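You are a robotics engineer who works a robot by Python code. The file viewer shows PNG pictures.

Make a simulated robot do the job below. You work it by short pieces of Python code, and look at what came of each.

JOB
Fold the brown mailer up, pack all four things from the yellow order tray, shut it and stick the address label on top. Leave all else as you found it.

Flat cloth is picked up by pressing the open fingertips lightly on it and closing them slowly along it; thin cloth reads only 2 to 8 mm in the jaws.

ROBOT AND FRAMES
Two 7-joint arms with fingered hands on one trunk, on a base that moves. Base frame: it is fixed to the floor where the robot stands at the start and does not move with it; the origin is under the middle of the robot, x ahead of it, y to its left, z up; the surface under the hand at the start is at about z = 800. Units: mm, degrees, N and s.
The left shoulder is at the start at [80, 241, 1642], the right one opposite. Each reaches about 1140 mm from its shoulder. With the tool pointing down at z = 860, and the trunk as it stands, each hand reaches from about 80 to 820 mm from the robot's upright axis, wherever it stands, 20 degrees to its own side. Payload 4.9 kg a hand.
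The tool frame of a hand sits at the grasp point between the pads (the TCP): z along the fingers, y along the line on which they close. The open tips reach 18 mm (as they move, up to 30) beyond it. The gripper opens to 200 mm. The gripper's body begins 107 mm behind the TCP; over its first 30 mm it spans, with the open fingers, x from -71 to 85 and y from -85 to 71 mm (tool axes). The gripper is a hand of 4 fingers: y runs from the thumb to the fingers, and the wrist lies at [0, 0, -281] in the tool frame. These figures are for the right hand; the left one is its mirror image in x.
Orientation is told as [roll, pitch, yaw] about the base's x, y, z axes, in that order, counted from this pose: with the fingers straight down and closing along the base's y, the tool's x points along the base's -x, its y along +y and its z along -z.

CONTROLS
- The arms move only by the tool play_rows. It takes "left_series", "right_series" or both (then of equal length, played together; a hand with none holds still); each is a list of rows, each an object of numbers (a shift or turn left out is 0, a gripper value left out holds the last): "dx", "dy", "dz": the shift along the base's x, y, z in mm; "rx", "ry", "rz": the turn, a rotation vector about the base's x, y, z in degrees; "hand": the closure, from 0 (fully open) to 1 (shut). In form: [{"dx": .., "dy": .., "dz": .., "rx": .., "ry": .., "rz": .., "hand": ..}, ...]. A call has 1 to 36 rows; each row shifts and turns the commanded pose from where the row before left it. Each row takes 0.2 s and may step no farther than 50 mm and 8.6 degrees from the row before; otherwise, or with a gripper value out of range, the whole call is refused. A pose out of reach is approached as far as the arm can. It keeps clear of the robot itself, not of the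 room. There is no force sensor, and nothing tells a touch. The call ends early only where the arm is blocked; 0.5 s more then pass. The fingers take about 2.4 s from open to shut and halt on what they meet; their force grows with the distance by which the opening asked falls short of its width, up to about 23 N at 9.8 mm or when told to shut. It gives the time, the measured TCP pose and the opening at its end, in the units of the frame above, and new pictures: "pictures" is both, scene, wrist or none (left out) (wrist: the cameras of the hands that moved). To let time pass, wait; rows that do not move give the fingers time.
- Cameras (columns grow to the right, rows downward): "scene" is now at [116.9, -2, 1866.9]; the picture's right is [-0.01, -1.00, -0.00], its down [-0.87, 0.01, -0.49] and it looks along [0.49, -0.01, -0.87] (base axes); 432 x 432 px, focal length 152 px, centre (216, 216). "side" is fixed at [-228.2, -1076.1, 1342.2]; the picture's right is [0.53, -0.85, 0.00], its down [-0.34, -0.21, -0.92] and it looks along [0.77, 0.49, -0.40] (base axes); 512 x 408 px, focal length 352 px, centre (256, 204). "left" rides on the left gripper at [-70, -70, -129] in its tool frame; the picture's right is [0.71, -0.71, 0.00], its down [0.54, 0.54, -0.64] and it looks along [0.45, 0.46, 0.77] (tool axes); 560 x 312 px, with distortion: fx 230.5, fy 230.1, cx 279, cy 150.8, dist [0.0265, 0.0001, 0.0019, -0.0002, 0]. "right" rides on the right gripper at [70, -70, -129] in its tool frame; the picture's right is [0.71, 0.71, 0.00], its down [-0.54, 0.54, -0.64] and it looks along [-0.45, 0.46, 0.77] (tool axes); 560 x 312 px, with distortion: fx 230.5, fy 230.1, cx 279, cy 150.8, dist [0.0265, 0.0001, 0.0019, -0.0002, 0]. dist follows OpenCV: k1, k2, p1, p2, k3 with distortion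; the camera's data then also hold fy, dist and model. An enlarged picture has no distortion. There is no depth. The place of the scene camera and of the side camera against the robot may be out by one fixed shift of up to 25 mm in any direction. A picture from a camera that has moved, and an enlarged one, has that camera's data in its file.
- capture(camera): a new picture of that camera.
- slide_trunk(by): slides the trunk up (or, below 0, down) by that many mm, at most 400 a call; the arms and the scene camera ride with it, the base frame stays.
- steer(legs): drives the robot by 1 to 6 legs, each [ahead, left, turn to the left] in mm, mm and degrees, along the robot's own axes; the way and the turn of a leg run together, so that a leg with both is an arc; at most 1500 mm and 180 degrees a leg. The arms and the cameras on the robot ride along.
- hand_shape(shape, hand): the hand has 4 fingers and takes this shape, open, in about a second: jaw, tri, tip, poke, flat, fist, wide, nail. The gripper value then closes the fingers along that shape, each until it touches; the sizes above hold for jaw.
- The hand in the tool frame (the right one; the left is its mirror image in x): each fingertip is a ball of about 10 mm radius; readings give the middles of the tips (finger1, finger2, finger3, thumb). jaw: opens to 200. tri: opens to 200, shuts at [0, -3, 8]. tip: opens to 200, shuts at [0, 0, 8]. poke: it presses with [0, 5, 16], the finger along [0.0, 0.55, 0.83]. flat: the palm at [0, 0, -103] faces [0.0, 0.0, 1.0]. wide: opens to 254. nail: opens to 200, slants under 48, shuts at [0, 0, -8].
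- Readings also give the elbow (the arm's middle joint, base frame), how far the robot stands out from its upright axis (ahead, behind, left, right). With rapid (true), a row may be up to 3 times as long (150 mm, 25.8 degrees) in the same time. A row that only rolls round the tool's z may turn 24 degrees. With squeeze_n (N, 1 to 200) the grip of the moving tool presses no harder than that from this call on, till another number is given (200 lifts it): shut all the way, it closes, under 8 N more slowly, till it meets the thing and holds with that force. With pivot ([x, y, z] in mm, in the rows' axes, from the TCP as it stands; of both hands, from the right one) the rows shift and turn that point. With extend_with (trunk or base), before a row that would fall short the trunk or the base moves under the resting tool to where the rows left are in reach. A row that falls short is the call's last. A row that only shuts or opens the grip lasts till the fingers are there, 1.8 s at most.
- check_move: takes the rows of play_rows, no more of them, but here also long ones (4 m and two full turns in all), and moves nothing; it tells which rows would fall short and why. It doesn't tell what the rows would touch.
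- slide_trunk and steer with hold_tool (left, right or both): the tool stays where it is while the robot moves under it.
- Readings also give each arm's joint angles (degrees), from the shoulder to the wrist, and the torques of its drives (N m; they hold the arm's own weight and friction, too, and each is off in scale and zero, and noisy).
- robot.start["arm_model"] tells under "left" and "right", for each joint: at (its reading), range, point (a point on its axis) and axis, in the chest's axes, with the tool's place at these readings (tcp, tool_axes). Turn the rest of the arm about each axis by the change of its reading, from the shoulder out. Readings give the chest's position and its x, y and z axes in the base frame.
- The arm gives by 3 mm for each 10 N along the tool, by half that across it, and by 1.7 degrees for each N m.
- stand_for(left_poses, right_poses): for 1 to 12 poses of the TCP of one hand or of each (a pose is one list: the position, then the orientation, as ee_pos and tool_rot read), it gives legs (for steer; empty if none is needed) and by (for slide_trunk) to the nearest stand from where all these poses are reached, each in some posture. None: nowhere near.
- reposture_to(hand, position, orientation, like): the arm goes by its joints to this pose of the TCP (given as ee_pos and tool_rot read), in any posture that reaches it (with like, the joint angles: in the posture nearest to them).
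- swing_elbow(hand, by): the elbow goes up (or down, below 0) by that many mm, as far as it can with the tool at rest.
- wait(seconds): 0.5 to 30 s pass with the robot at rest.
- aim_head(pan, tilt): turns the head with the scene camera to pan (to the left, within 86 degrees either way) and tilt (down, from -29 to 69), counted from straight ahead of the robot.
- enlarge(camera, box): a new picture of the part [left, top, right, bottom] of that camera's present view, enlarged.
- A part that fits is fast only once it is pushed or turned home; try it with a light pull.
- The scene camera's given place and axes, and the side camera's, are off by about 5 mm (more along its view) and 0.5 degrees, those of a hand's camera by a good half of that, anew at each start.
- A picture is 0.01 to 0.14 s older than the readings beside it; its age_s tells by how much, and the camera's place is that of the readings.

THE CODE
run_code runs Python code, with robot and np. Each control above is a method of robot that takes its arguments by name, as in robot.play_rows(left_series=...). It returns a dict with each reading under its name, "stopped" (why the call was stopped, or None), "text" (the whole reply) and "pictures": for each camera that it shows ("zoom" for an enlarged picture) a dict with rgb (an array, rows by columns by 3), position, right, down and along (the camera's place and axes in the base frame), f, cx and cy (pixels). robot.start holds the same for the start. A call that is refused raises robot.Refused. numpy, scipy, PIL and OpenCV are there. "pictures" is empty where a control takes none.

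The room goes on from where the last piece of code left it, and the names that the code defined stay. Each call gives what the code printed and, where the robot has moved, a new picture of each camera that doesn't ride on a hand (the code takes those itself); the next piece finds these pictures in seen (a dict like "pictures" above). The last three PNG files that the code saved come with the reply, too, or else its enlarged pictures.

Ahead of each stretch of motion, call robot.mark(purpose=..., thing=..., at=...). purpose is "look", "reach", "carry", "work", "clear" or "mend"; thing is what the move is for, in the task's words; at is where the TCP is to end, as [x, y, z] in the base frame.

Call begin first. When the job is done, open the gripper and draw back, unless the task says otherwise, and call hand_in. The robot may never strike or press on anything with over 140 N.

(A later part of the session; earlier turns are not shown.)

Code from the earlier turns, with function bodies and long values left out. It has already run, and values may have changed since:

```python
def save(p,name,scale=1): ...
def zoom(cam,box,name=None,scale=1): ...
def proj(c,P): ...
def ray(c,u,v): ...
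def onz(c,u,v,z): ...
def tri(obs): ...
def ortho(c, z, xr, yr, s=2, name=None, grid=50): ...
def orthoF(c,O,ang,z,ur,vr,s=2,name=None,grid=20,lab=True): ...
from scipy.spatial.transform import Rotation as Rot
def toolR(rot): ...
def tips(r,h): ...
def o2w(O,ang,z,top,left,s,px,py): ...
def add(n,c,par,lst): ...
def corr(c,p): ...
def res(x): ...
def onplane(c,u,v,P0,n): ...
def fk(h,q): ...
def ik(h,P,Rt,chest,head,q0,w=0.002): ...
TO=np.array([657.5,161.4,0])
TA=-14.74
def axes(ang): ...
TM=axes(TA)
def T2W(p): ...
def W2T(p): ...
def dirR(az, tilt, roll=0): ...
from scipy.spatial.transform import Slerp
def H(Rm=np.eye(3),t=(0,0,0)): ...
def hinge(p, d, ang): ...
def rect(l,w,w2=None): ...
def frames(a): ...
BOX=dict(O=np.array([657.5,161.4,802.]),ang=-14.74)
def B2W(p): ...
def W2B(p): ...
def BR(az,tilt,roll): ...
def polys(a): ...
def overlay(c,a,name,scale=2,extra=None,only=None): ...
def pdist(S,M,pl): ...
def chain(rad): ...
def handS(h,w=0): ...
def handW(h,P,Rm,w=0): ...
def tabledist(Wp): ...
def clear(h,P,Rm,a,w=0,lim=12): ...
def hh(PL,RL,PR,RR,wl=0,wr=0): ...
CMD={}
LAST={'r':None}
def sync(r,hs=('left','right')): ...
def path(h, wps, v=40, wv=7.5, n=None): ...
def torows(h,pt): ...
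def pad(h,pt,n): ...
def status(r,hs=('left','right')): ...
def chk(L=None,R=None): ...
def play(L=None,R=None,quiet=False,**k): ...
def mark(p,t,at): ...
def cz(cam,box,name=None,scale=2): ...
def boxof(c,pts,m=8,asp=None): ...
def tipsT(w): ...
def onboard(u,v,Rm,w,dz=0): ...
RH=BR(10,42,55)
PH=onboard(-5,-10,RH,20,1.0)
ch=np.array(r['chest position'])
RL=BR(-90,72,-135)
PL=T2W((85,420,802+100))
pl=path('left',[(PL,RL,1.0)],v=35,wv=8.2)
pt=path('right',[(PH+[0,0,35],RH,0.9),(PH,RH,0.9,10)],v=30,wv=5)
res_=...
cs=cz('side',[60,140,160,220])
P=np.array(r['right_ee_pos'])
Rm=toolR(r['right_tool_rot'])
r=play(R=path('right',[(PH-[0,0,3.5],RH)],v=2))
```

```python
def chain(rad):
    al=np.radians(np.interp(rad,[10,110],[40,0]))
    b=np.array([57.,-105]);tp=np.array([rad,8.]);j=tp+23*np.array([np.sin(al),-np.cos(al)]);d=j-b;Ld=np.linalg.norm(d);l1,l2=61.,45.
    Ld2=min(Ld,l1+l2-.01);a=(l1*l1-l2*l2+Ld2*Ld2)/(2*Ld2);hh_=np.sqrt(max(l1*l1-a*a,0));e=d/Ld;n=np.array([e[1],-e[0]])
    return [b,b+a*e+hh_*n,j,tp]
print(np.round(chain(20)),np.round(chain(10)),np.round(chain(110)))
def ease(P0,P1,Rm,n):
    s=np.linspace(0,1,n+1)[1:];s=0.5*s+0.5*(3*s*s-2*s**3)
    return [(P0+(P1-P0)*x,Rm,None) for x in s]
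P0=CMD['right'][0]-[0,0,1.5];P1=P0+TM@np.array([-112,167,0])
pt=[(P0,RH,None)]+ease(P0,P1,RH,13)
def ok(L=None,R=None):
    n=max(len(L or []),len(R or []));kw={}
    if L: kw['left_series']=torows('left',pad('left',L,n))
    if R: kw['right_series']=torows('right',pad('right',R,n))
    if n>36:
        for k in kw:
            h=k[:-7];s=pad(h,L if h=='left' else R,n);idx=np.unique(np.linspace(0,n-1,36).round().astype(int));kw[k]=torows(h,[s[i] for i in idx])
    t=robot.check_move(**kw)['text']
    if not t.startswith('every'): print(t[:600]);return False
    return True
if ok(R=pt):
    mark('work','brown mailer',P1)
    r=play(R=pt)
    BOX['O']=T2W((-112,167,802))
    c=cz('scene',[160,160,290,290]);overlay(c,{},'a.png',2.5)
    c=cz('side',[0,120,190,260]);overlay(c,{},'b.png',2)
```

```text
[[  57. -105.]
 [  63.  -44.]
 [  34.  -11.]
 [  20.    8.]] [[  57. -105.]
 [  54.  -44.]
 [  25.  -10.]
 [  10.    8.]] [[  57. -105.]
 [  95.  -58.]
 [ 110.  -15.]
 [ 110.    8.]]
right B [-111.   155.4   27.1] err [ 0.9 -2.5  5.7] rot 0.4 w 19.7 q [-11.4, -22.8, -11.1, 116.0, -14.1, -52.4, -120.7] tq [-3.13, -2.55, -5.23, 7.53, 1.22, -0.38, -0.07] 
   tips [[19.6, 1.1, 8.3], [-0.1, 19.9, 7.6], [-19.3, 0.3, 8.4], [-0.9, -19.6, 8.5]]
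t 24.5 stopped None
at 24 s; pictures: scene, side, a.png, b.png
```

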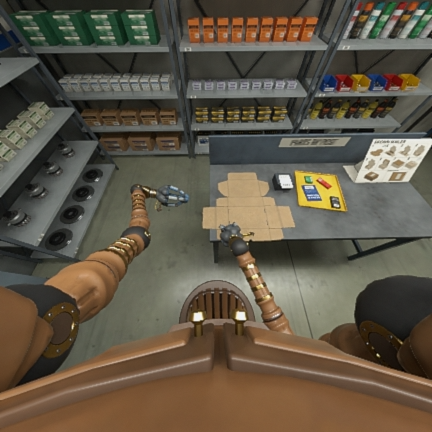

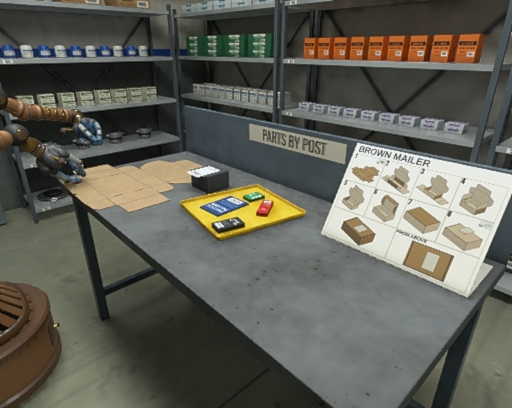

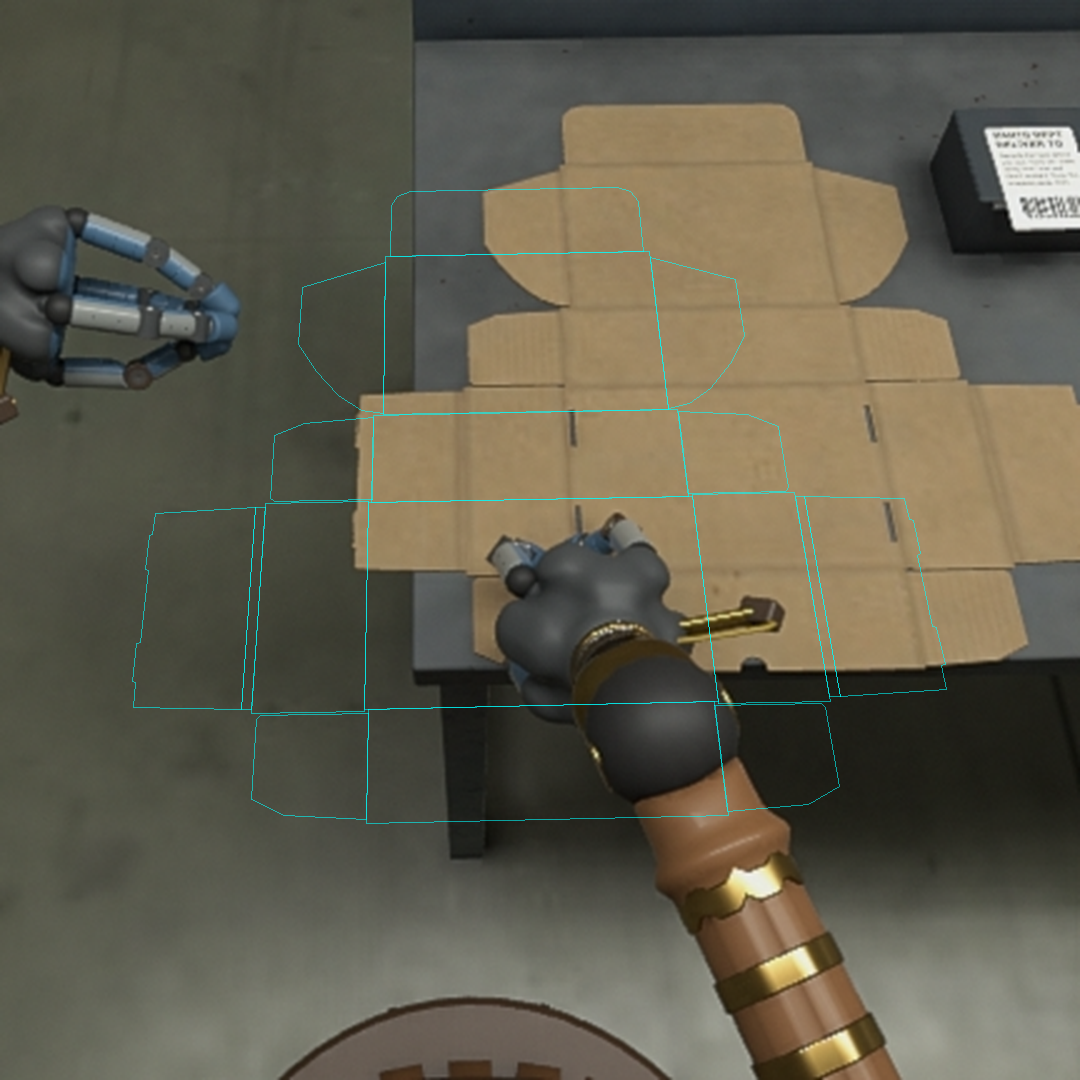

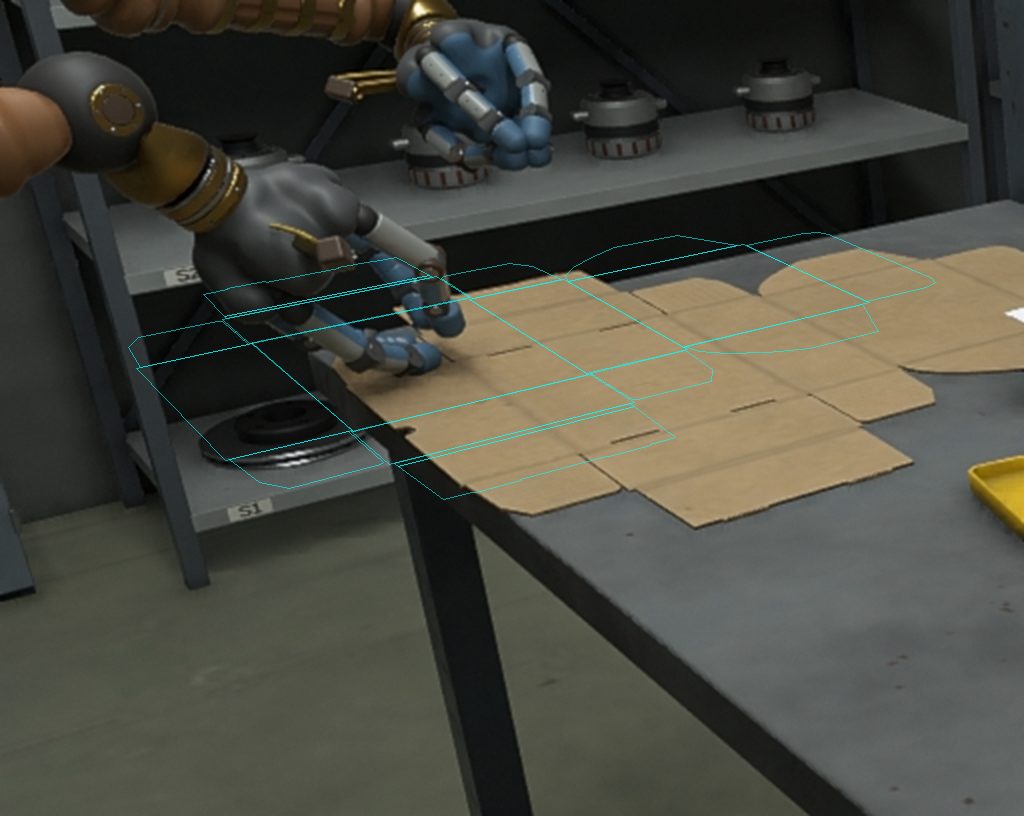

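```python
BOX['O']=T2W((0,0,802))
c=robot.capture(camera='right')['pictures']['right']
P=np.array(r['right_ee_pos']);Rm=toolR(r['right_tool_rot'])
for q in [(397,217),(502,222)]: print('th',((onplane(c,q[0]/2,q[1]/2,P+Rm[:,0]*12,Rm[:,0])-P)@Rm).round(0))
for q in [(733,227),(643,203)]: print('f1',((onplane(c,q[0]/2,q[1]/2,P-Rm[:,1]*12,Rm[:,1])-P)@Rm).round(0))
cl=robot.capture(camera='left')['pictures']['left'];save(cl,'b.png',2)
save(c,'c.png',2)
c=cz('scene',[195,160,305,270]);orthoF(c,TO,TA,802,(-200,440),(-330,330),1.6,'a.png')
```

```text
th [ 12. -60. -44.]
th [ 12. -35. -15.]
f1 [ 61. -12. -49.]
f1 [ 44. -12. -17.]
at 24 s; pictures: b.png, c.png, a.png
```

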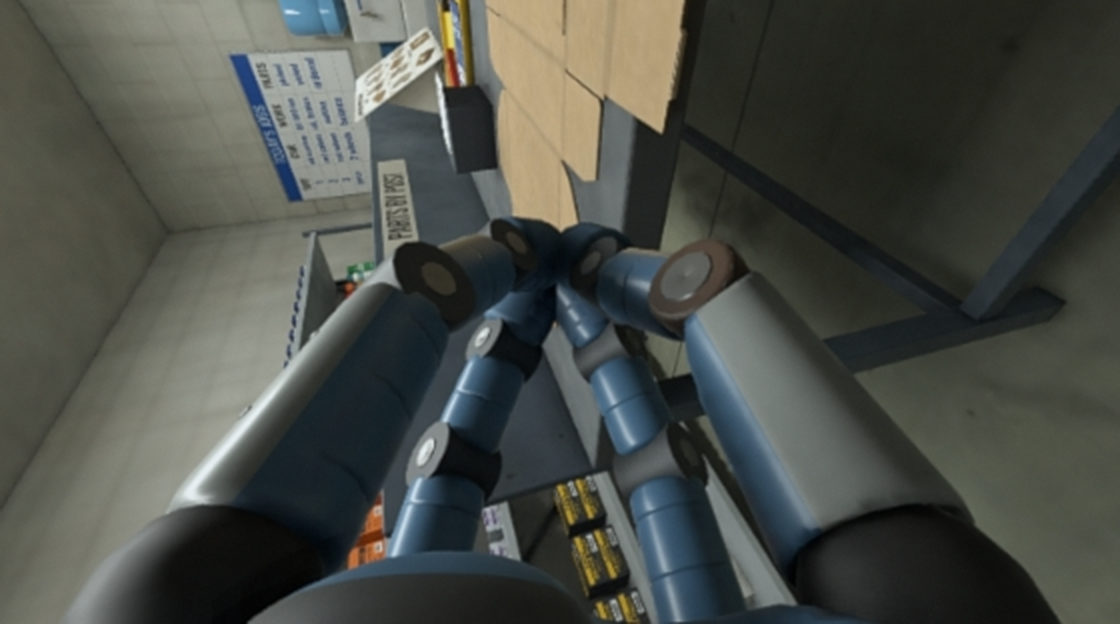

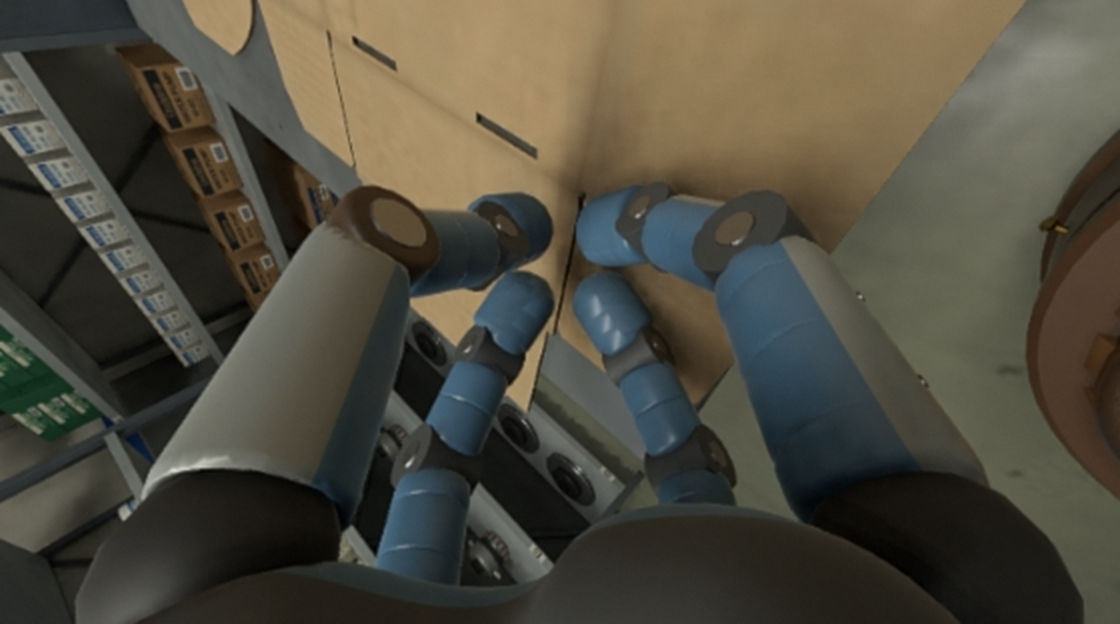

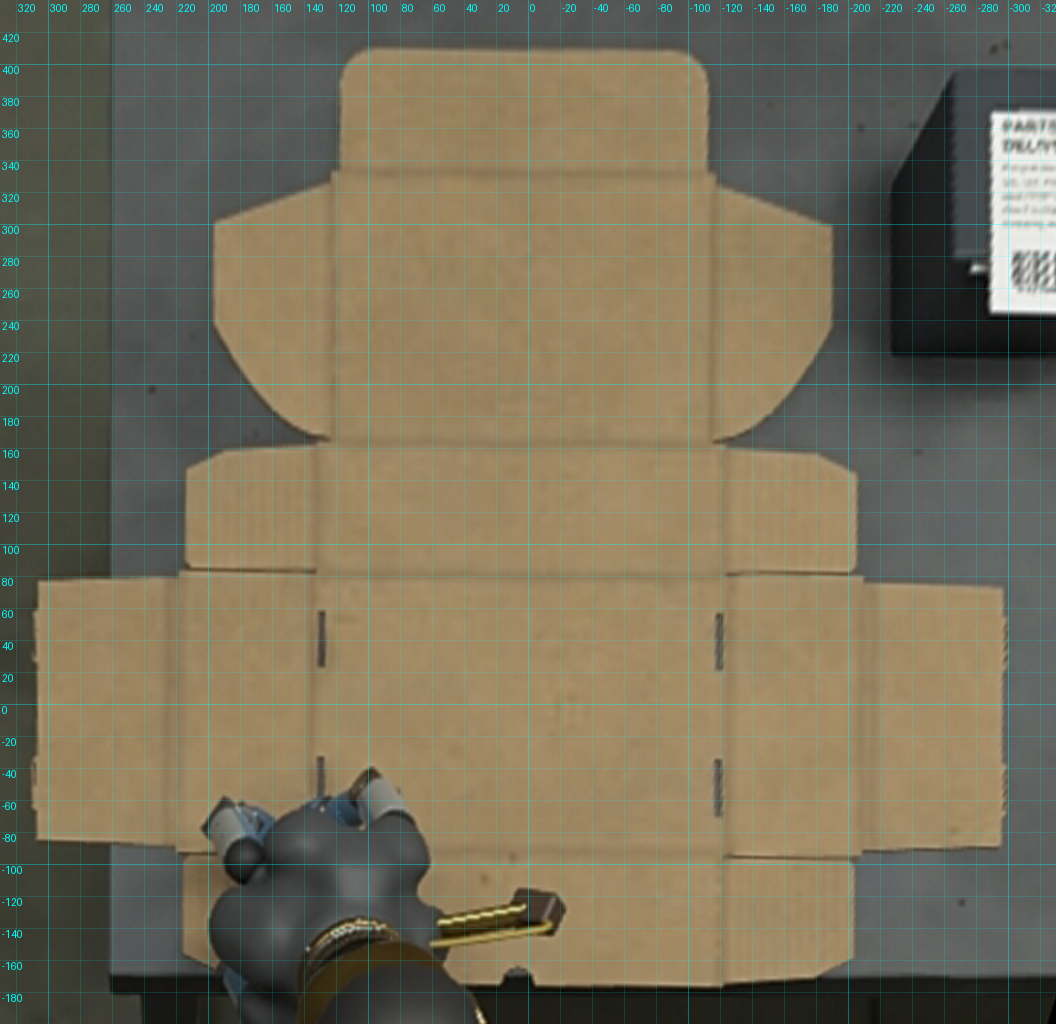

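```python
def chain(rad):
    al=np.radians(np.interp(rad,[10,110],[42,0]))
    b=np.array([57.,-105]);tp=np.array([rad,8.]);j=tp+27*np.array([np.sin(al),-np.cos(al)]);d=j-b;Ld=np.linalg.norm(d);l1,l2=61.,41.
    Ld2=min(Ld,l1+l2-.01);a=(l1*l1-l2*l2+Ld2*Ld2)/(2*Ld2);hh_=np.sqrt(max(l1*l1-a*a,0));e=d/Ld;n=np.array([e[1],-e[0]])
    return [b,b+a*e+hh_*n,j,tp]
BOX['O']=T2W((-6,5,802));BOX['ang']=TA-0.3
RV=BR(0,0,45);P0=B2W((0,0,18))
Pc=CMD['right'][0]
pt=path('right',[(Pc+[0,0,25],None,0.45,20),(P0+[0,0,28],RV,0.45),(P0+[0,0,-2],RV,0.45,10)],v=28,wv=5)
for p,q,g in pt[::2]: print(W2B(p).round(0),clear('right',p,q,{},w=110))
if ok(R=pt):
    mark('mend','brown mailer',P0)
    r=play(R=pt);print('tip z',tips(r,'right')[:,2].round(1))
```

```text
[-107.  152.   45.] F/tip:-2 F/fing:11 eFL/tip:-2 eFL/fing:11 table/0:1
[-96. 137.  46.] F/tip:4 eFL/tip:5 table/0:7
[-65.  92.  46.] F/tip:10 eFL/tip:11
[-29.  41.  46.] 
[-4.  5. 46.] 
[ 0.  0. 41.] 
[ 0.  0. 16.] base/tip:-2 table/0:1
right B [ 0.6 -1.4 20.1] err [ 0.6 -1.4  4.1] rot 0.5 w 109.6 q [-1.8, 11.5, 0.2, 91.7, 0.1, -103.1, -133.5] tq [-0.42, 15.32, -2.43, 8.66, 0.3, 0.28, -0.2] 
   tips [[65.0, 1.0, 7.1], [-0.1, 65.2, 8.2], [-65.5, -0.5, 8.4], [-0.7, -65.4, 8.0]]
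t 27.3 stopped None
tip z [815.  814.2 813.7 813.8]
at 27 s; pictures: scene, side
```

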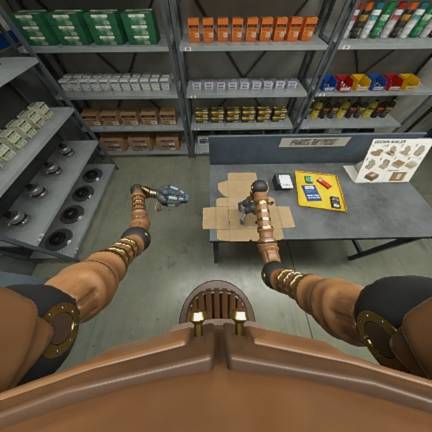

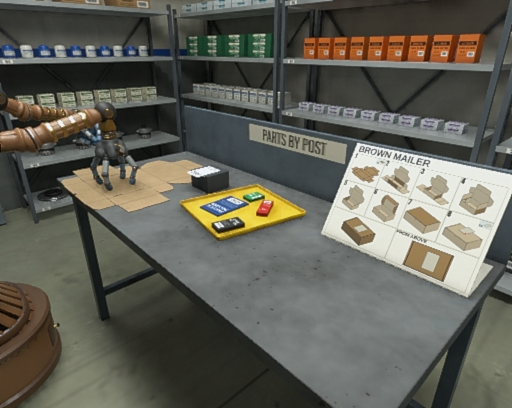

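```python
Pd0=CMD['right'][0]+[0,0,1.0];DV=TM@np.array([-106,162,0]);O0=BOX['O'].copy()
mark('work','brown mailer',Pd0+DV)
r=play(R=ease(Pd0,Pd0+DV*0.22,RV,4))
BOX['O']=O0+DV*0.22
c=cz('scene',[175,160,305,290]);overlay(c,{},'a.png',2.5)
```

```text
right B [-22.8  33.3  20.8] err [ 0.7 -2.3  3.8] rot 0.2 w 109.6 q [-4.4, 8.8, -1.4, 95.2, 0.2, -103.7, -129.1] tq [-2.81, 13.46, -3.91, 9.15, 1.23, -0.35, -0.1] 
   tips [[65.2, 0.3, 7.3], [-1.3, 64.7, 8.4], [-64.6, -0.5, 8.2], [-0.7, -65.4, 8.0]]
t 28.6 stopped None
at 29 s; pictures: scene, side, a.png
```

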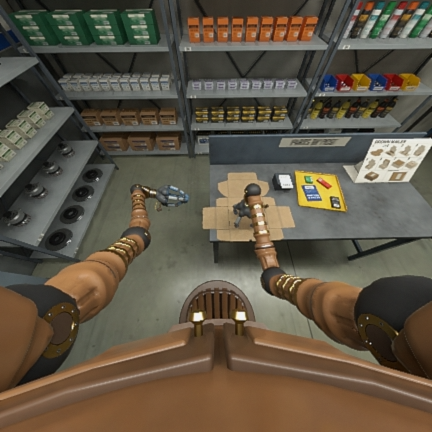

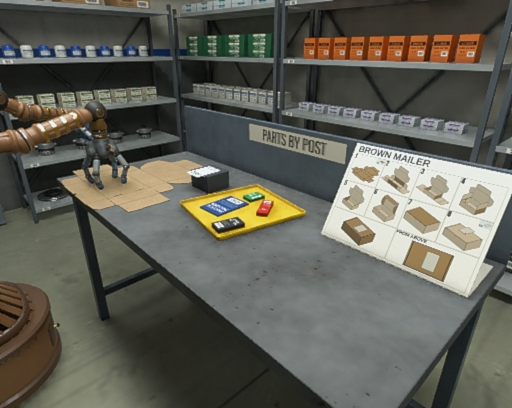

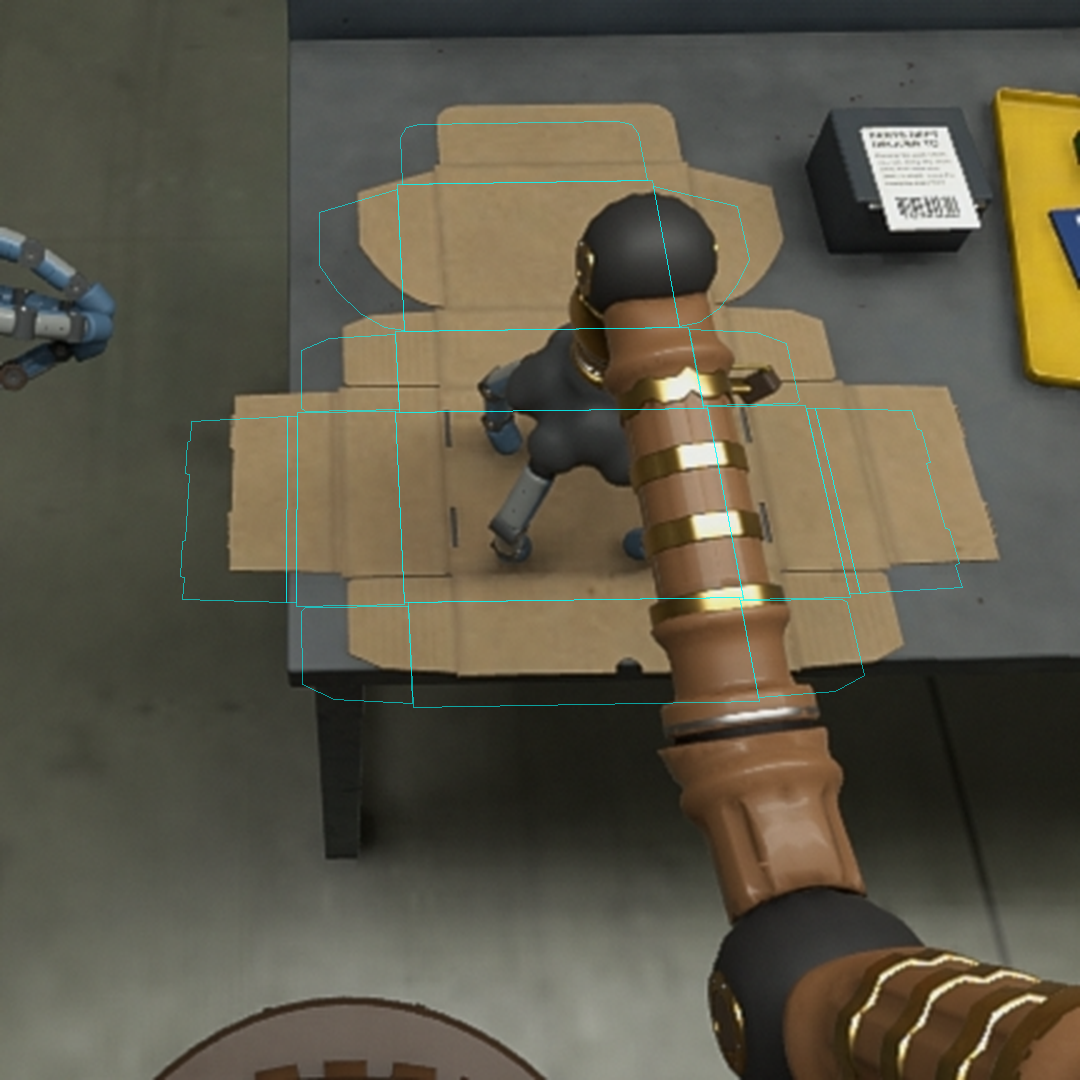

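```python
BOX['O']=O0.copy()
c=cz('scene',[195,160,305,270]);orthoF(c,TO,TA,802,(-200,440),(-330,330),1.6,'a.png')
RG=BR(-80,82,-125)
Pg=B2W((-55,286,-1))
RHn=axes(TA)@dirR(10,38,55)
Ofin=T2W((-112,167,802))
def holdpose(O,u,v,Rm,w,dz):
    t=tipsT(w)@Rm.T;lo=t[t[:,2]<t[:,2].min()+2].mean(0)
    return O+TM@np.array([u,v,12+dz])-lo
PHn=holdpose(Ofin,-10,-10,RHn,20,0)
pl=path('left',[(B2W((-45,355,12)),RG,0.7),(Pg,RG,0.7,18)],v=28,wv=6)
Pc=CMD['right'][0]
pt=path('right',[(Pc+[0,0,25],None,0.9,20),(PHn+[0,0,30],RHn,0.9)],v=20,wv=4)
for (p,q,g),(p2,q2,g2) in list(zip(pad('left',pl,max(len(pl),len(pt))),pad('right',pt,max(len(pl),len(pt))))): print(W2B(p).round(0),clear('left',p,q,{},w=60),'|',W2B(p2).round(0),clear('right',p2,q2,{},w=60),hh(p,q,p2,q2,60,60).round())
DV=Ofin-BOX['O']
print(ok(L=pl+ease(Pg,Pg+DV,RG,12),R=pt))
```

```text
[ 60. 407.  81.]  | [-24.  36.  39.]  277.0
[ 34. 398.  64.]  | [-24.  36.  44.]  268.0
[ 11. 389.  49.]  | [-26.  39.  47.]  258.0
[ -9. 379.  35.]  | [-29.  43.  49.]  248.0
[-26. 370.  24.]  | [-34.  50.  51.]  236.0
[-39. 361.  16.]  | [-41.  59.  53.]  221.0
[-47. 352.  11.]  | [-49.  70.  54.]  204.0
[-53. 340.   6.]  | [-59.  83.  55.]  183.0
[-57. 323.   2.]  | [-70.  98.  56.]  158.0
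[-58. 305.  -0.]  | [-82. 114.  57.]  127.0
[-55. 286.  -1.] table/0:10 | [-96. 133.  57.]  92.0
[-55. 286.  -1.] table/0:10 | [-111.  153.   57.]  75.0
True
at 29 s; pictures: scene, side, a.png
```

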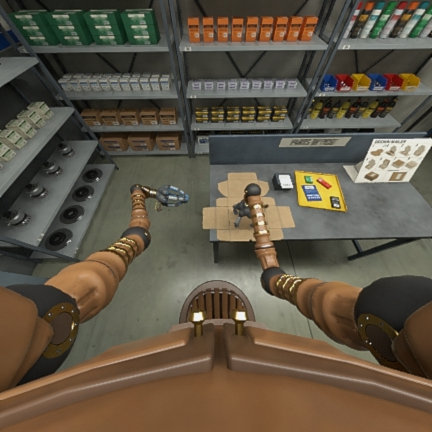

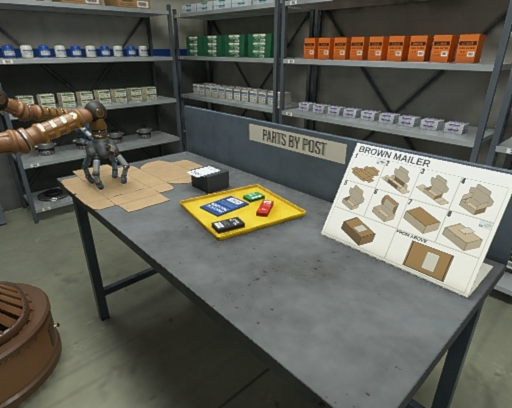

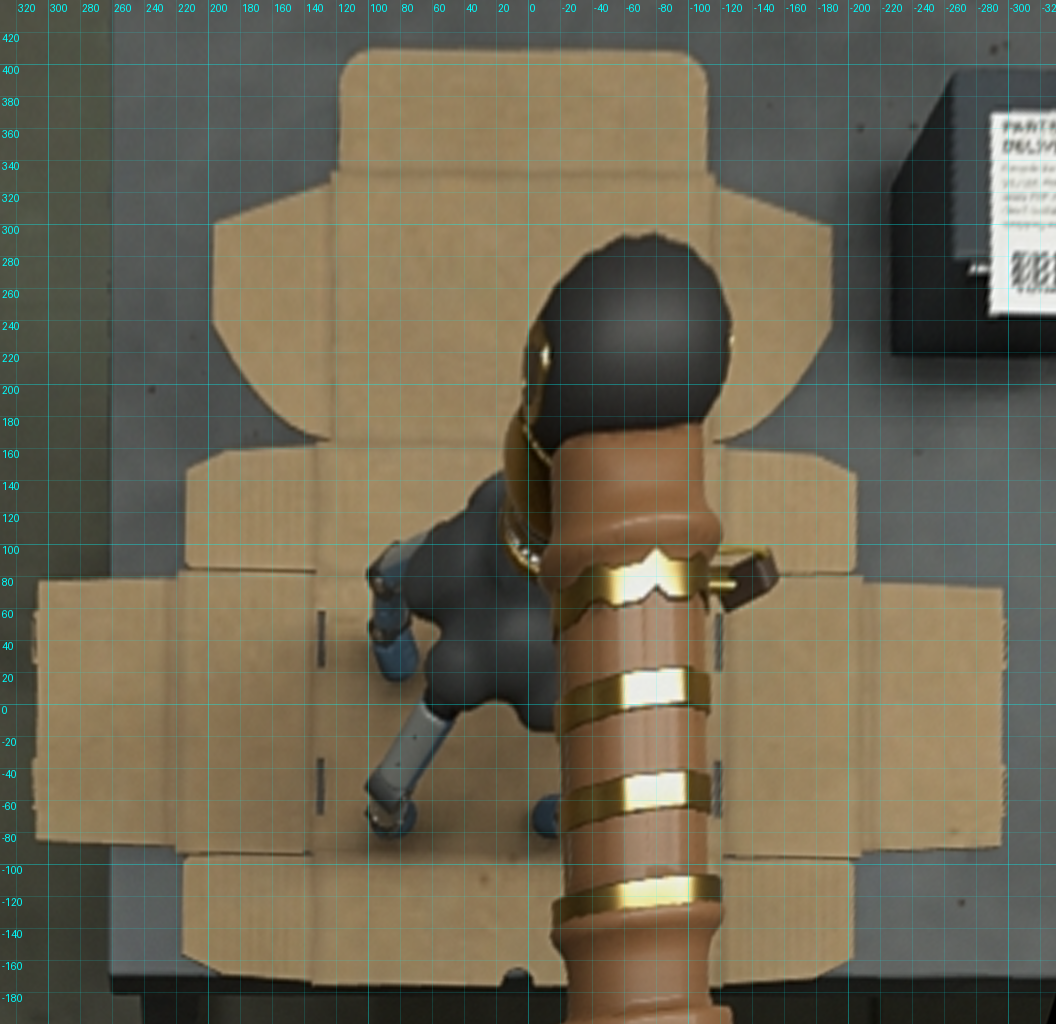

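```python
mark('reach','brown mailer',Pg)
r=play(L=pl,R=pt)
c=robot.capture(camera='left')['pictures']['left'];overlay(c,{},'b.png',2)
print(W2B(tips(r,'left')).round(1))
```

```text
left B [-56.7 285.3  -0.6] err [-1.7 -0.7  0.4] rot 0.4 w 60.5 q [3.2, 5.6, 10.6, 62.0, 79.9, -90.1, -67.5] tq [1.74, 11.13, 0.91, 8.83, 2.32, -0.17, 0.37] 
   tips [[-40.2, -0.1, 8.2], [0.2, 38.6, 8.2], [40.4, 0.1, 7.6], [0.4, -40.0, 8.2]]
right B [-110.   150.3   58.5] err [ 0.6 -2.2  1.5] rot 0.4 w 20.2 q [-12.2, -20.7, -11.3, 120.8, -12.4, -63.6, -121.8] tq [-0.86, 4.23, -3.29, 13.33, 0.17, 1.31, -0.18] 
   tips [[19.9, -0.5, 8.8], [-0.5, 19.5, 7.8], [-18.9, -0.1, 8.1], [0.0, -20.1, 7.9]]
t 31.4 stopped None
[[-82.5 268.3  26.4]
 [-27.5 278.3  25. ]
 [-28.1 286.9 -30. ]
 [-83.8 276.4 -29.9]]
at 31 s; pictures: scene, side, b.png
```

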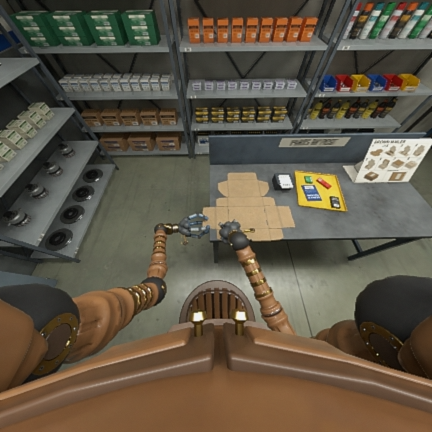

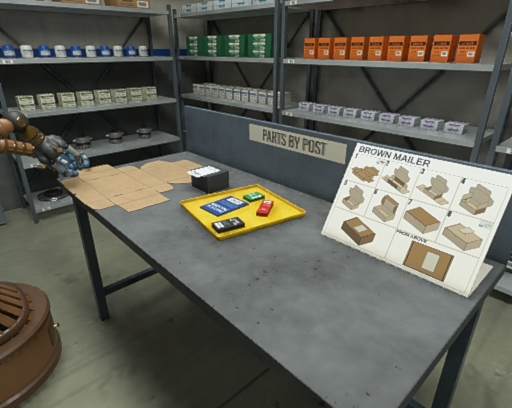

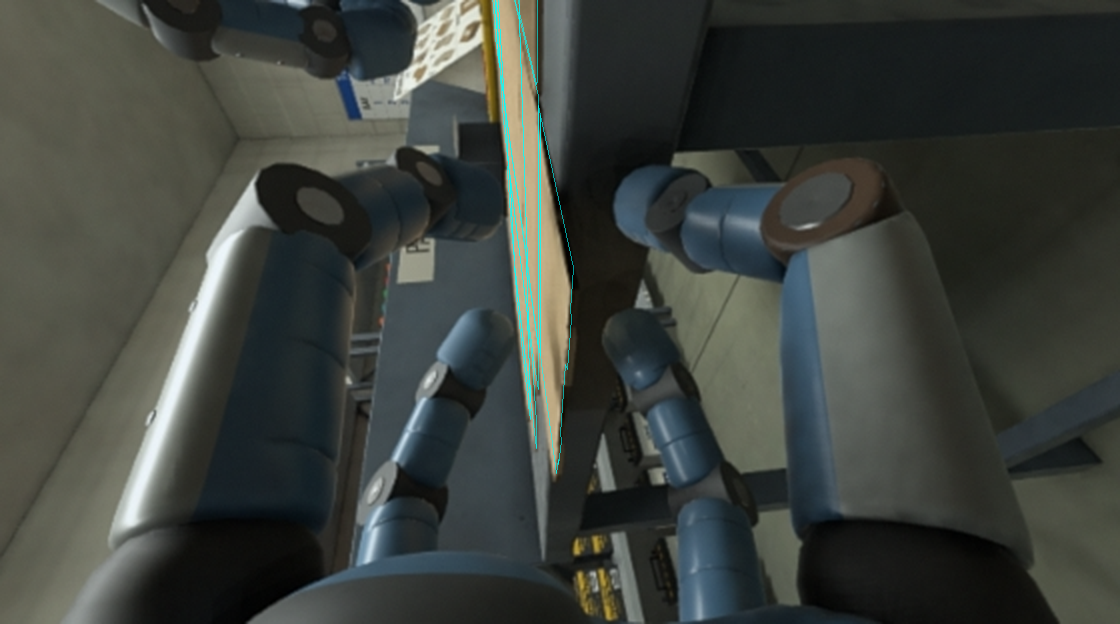

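```python
mark('work','brown mailer',Pg+DV)
def grip(h,g,**k):
    r=robot.play_rows(**{h+'_series':[{'hand':g}]},**k);LAST['r']=r;status(r,[h]);return r
r=grip('left',1.0,squeeze_n=15)
print(W2B(tips(r,'left')).round(1))
c=robot.capture(camera='left')['pictures']['left'];save(c,'c.png',2)
if r['left_gripper_width']>3:
    r=play(L=ease(Pg,Pg+DV+[0,0,1],RG,13))
    BOX['O']=Ofin.copy()
    c=cz('scene',[160,160,290,290]);overlay(c,{},'a.png',2.5)
    c=cz('side',[0,120,190,260]);overlay(c,{},'b.png',2)
```

```text
left B [-56.5 285.9  -0.8] err [-1.5 -0.1  0.2] rot 0.4 w 8.8 q [3.3, 5.7, 10.7, 61.8, 79.9, -90.2, -67.6] tq [2.12, 10.55, 1.25, 8.18, 1.46, -0.02, 0.33] 
   tips [[-11.6, 1.2, 8.0], [0.1, 12.9, 7.4], [12.2, -0.9, 6.9], [-0.3, -13.2, 7.2]]
t 34.9 stopped None
[[-62.1 275.5   7.1]
 [-45.9 279.    7. ]
 [-47.7 281.8 -11. ]
 [-64.9 278.5 -10.8]]
left B [-162.5  448.2    0.5] err [-0.7  0.8  0.5] rot 0.4 w 8.7 q [17.3, 1.8, 21.5, 66.5, 69.6, -112.8, -72.7] tq [1.29, 8.75, 0.19, 8.24, 1.91, -0.38, 0.36] 
   tips [[-12.4, 0.0, 7.6], [0.0, 11.5, 6.6], [10.5, -1.7, 7.1], [-0.3, -13.2, 7.2]]
t 38.4 stopped None
at 38 s; pictures: scene, side, c.png, a.png, b.png
```

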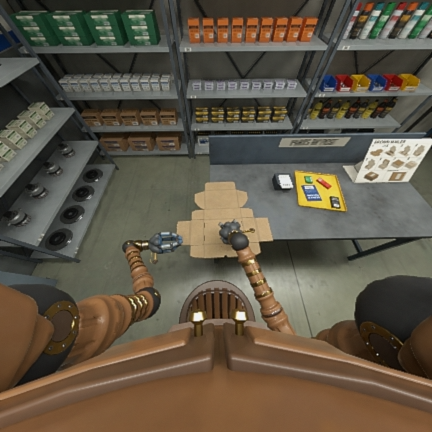

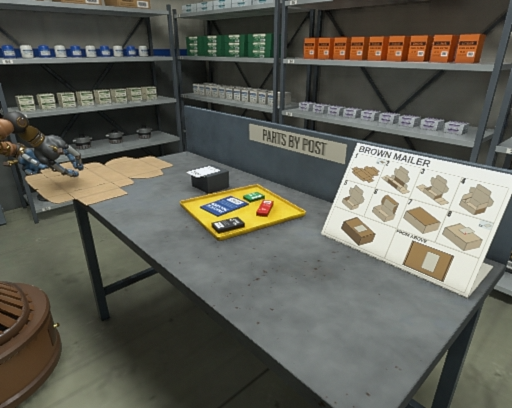

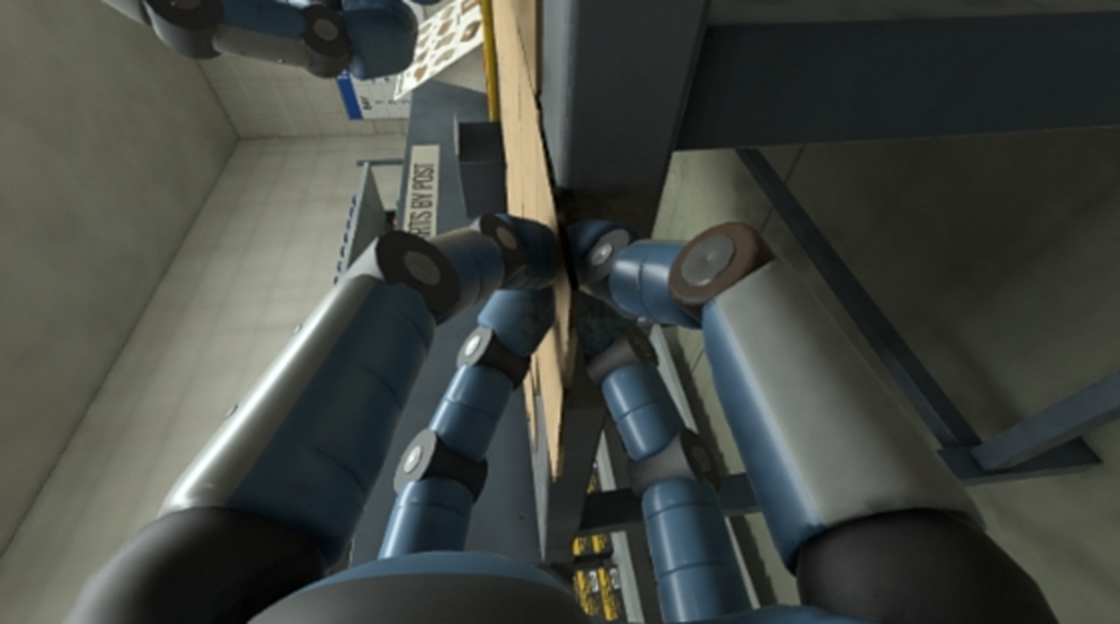

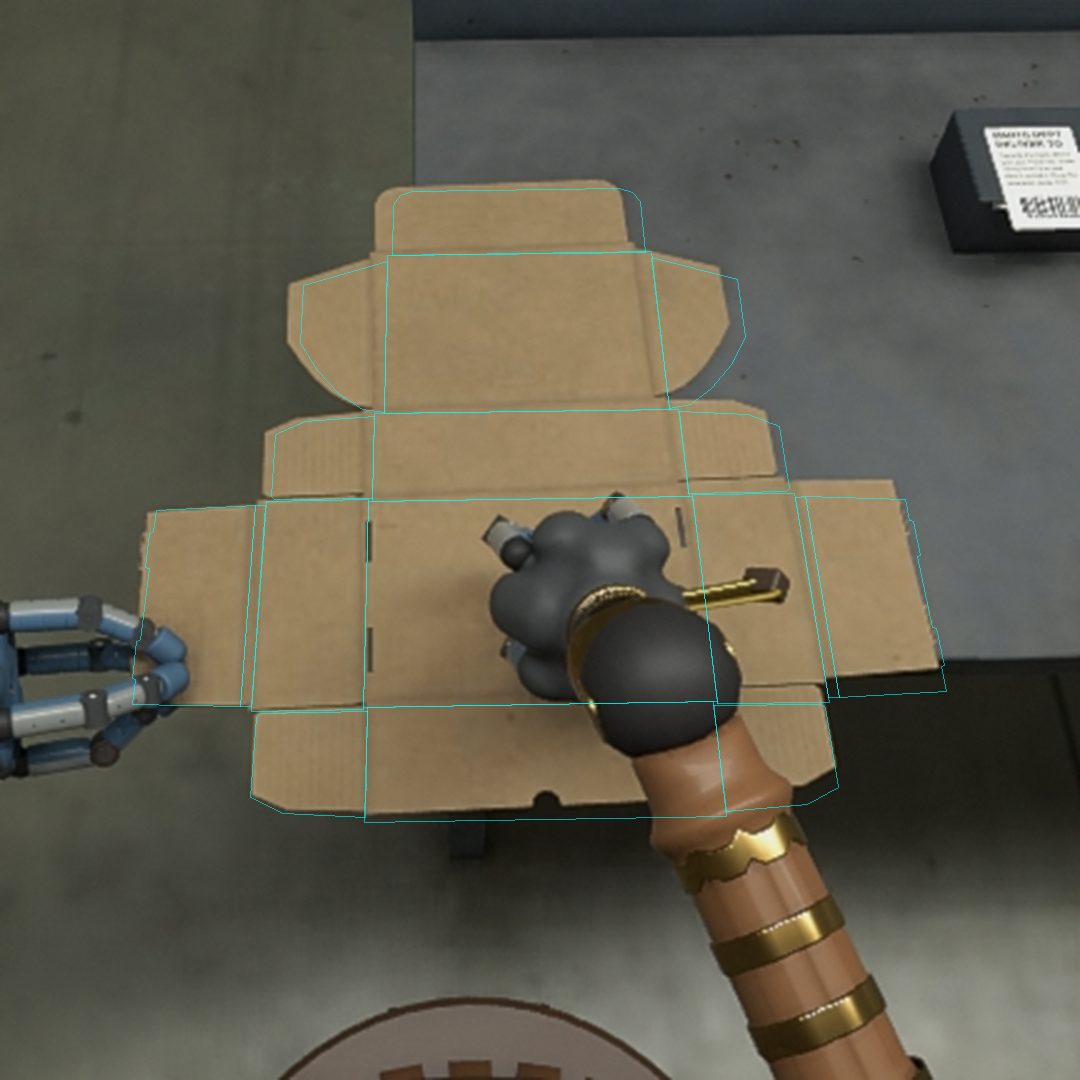

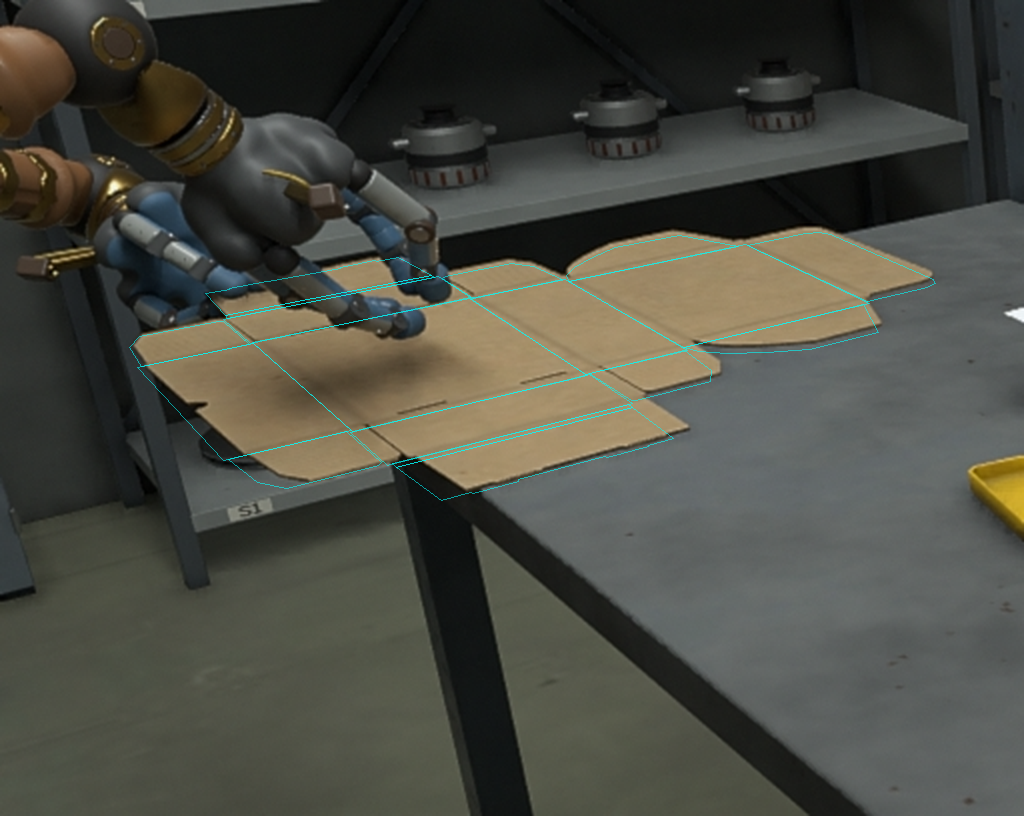

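```python
c=cz('scene',[170,172,280,282]);orthoF(c,TO,TA,802,(-300,330),(-170,500),1.6,'a.png')
```

```text
at 38 s; pictures: a.png
```

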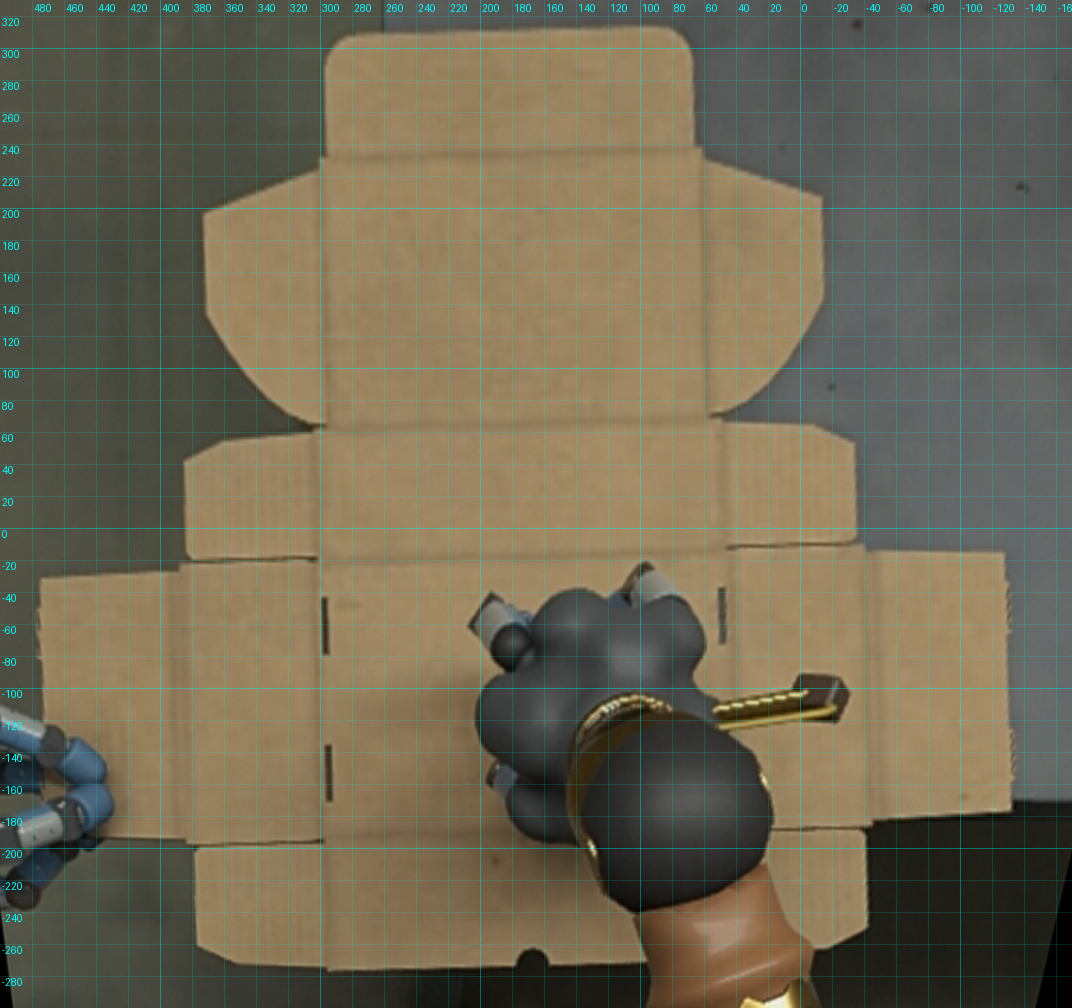

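```python
BOX['O']=T2W((-103.5,171.5,802));BOX['ang']=TA+1.6
def ikpath(h,pt,drop=0,verbose=True):
    r=LAST['r'];q=np.array(r[h+'_joint angles']);ch=np.array(r['chest position'])-[0,0,drop];worst=0
    for p,Rm,*_ in pt:
        q,e=ik(h,p,Rm,ch,r['robot x, y, heading'][2],q);worst=max(worst,e)
        if verbose: print(W2B(p).round(0),q.round(0),round(e,1))
    return worst
RLd=BR(-90,80,-135)
def lidpt(th,s=150,off=21,v=106):
    t=np.radians(th);return B2W((86.5+s*np.cos(t)+off*np.sin(t),v,-1.5+s*np.sin(t)-off*np.cos(t)))
test=[(B2W((60,345,-30)),RLd),(B2W((225,235,-60)),RLd),(B2W((236,115,-58)),RLd)]+[(lidpt(t),RLd) for t in(0,30,60,90,120)]
for d in(160,200): print(d);ikpath('left',test,d)
RHn=BR(10,42,55);PHn=holdpose(BOX['O'],-15,-15,RHn,20,0)
for d in(160,200):ikpath('right',[(PHn,RHn)],d)
for t in(0,30,60,90,120,130): print(t,clear('left',lidpt(t),RLd,dict(Bk=t,dL=35),lim=15),'|',clear('right',PHn,RHn,dict(Bk=t,lid=10),20,lim=25),hh(lidpt(t),RLd,PHn,RHn).round())
```

```text
160
[ 60. 345. -30.] [  56.   20.  -33.   65.   87. -112.  -57.] 0.0
[225. 235. -60.] [ 22.  48. -28.  11.  98. -95. -79.] 3.5
[236. 115. -58.] [ 15.  42. -27.  24. 100. -87. -71.] 0.0
[236. 106. -22.] [ 19.  36. -28.  40.  98. -86. -61.] 0.0
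[227. 106.  55.] [ 24.  31. -29.  60.  95. -87. -46.] 0.0
[180. 106. 118.] [ 28.  24. -29.  80.  91. -90. -33.] 0.0
[108. 106. 148.] [ 33.  15. -28.  96.  88. -94. -26.] 0.0
[ 30. 106. 139.] [  36.    4.  -27.  107.   85. -100.  -25.] 0.0
200
[ 60. 345. -30.] [  60.   20.  -37.   72.   91. -112.  -51.] 0.0
[225. 235. -60.] [ 29.  40. -33.  34.  99. -95. -65.] 0.0
[236. 115. -58.] [ 22.  37. -33.  41. 100. -85. -60.] 0.0
[236. 106. -22.] [ 23.  35. -33.  50.  99. -85. -53.] 0.0
[227. 106.  55.] [ 28.  32. -34.  66.  97. -86. -40.] 0.0
[180. 106. 118.] [ 32.  26. -34.  84.  94. -88. -28.] 0.0
[108. 106. 148.] [ 37.  18. -34. 100.  91. -92. -20.] 0.0
[ 30. 106. 139.] [ 40.   6. -32. 111.  87. -99. -19.] 0.0
[-10. -14.  27.] [ -13.  -19.  -12.  136.  -11.  -76. -126.] 0.0
[-10. -14.  27.] [ -13.  -16.  -12.  140.  -11.  -83. -126.] 0.0
0 lid/tip:-8 lid/fing:-13 dL/tip:-0 dL/fing:-13 eBL/cam:13 table/0:2 | base/tip:2 base/fing:8 F/fing:18 table/0:5 223.0
30 lid/tip:-12 lid/fing:-6 dL/tip:-1 dL/fing:-9 | base/tip:2 base/fing:8 F/fing:18 table/0:5 214.0
60 lid/tip:-12 lid/fing:-6 dL/tip:-1 dL/fing:-13 eBL/fing:12 | base/tip:2 base/fing:8 F/fing:18 table/0:5 179.0
90 lid/tip:-7 lid/fing:-12 dL/tip:-4 dL/fing:-14 | base/tip:2 base/fing:8 F/fing:18 table/0:5 126.0
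120 lid/tip:-12 lid/fing:-8 dL/tip:-6 dL/fing:-13 | base/tip:2 base/fing:8 F/fing:18 lid/fing:6 lid/palm:0 tuck/palm:21 table/0:5 74.0
130 lid/tip:-12 lid/fing:-8 dL/tip:-6 dL/fing:-13 | base/tip:2 base/fing:8 F/fing:18 Bk/tip:19 Bk/fing:16 lid/tip:17 lid/fing:-14 lid/palm:-24 lid/cam:7 tuck/palm:-20 tuck/cam:15 dR/cam:3 table/0:5 61.0
at 38 s; pictures: none, as the robot has not moved
```

```python
mark('reach','brown mailer',B2W((236,115,-50)))
RHn=BR(10,38,55);PHn=holdpose(BOX['O'],-20,-15,RHn,20,0)
r=robot.slide_trunk(by=-180,hold_tool='both');LAST['r']=r;status(r);sync(r)
pt=path('right',[(PHn+[0,0,8],RHn),(PHn+[0,0,-3],RHn,None,6)],v=12)
pl=[(CMD['left'][0],CMD['left'][1],0.8)]*3+path('left',[(B2W((-45,345,-4)),None,0.8,20),(B2W((70,350,-30)),RLd,1.0),(B2W((200,290,-62)),RLd),(B2W((236,200,-72)),RLd),(B2W((236,120,-66)),RLd,None,30)],v=38)
for p,q,g in pl[3:]: print(W2B(p).round(0),clear('left',p,q,{},w=20,lim=15))
print(ok(L=pl,R=pt))
```

```text
left B [-55.1 284.    0.4] err [-1.   0.6  0.4] rot 0.2 w 8.1 q [4.6, -5.3, 30.4, 98.7, 85.8, -115.1, -44.2] tq [1.54, 6.33, 0.83, 9.45, 2.29, 0.39, 0.33] 
   tips [[-12.4, 0.0, 7.6], [0.0, 11.5, 6.6], [10.5, -1.7, 7.1], [0.6, -11.4, 7.4]]
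right B [-12.4 -14.6  58. ] err [ 0.3 -1.5  1. ] rot 0.2 w 20.2 q [-11.2, -12.4, -14.8, 140.5, -12.2, -91.0, -124.8] tq [-0.51, 6.1, -2.89, 12.28, 0.26, 1.38, -0.17] 
   tips [[19.9, -0.5, 8.8], [-0.5, 19.5, 7.8], [-18.9, -0.1, 8.1], [0.0, -20.1, 7.9]]
t 41.8 stopped None
[-59. 311.  -0.] iL/tip:2
[-56. 332.  -1.] iL/tip:10
[-48. 344.  -3.] 
[-28. 347.  -8.] 
[ 10. 350. -16.] 
[ 52. 351. -26.] 
[ 88. 348. -34.] 
[125. 338. -43.] 
[161. 323. -52.] 
[190. 302. -59.] 
[207. 277. -64.] 
[223. 242. -69.] 
[234. 206. -72.] 
[240. 176. -72.] dL/fing:11
[240. 147. -70.] dL/fing:1
[236. 120. -66.] dL/fing:-6 eBL/fing:14
left hand would fall short: row 10, 11, 12, 13, 14, 15, 16, 17 (row 10: joint 1 at its end (1 is at the shoulder); short by 6.0 mm and 0.0 degrees; another posture of the arm reaches the last pose; with extend_with the robot looks for a place from which the rows are in reach)
left fingertips at the last pose, as now bent (base frame): [[848.0, 410.0, 743.0], [864.0, 407.0, 743.0], [864.0, 410.0, 726.0], [849.0, 414.0, 726.0]]
right fingertips at the last pose, as now bent (base frame): [[577.0, 330.0, 811.0], [578.0, 359.0, 811.0], [600.0, 357.0, 828.0], [599.0, 329.0, 828.0]]
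False
at 42 s; pictures: scene, side
```

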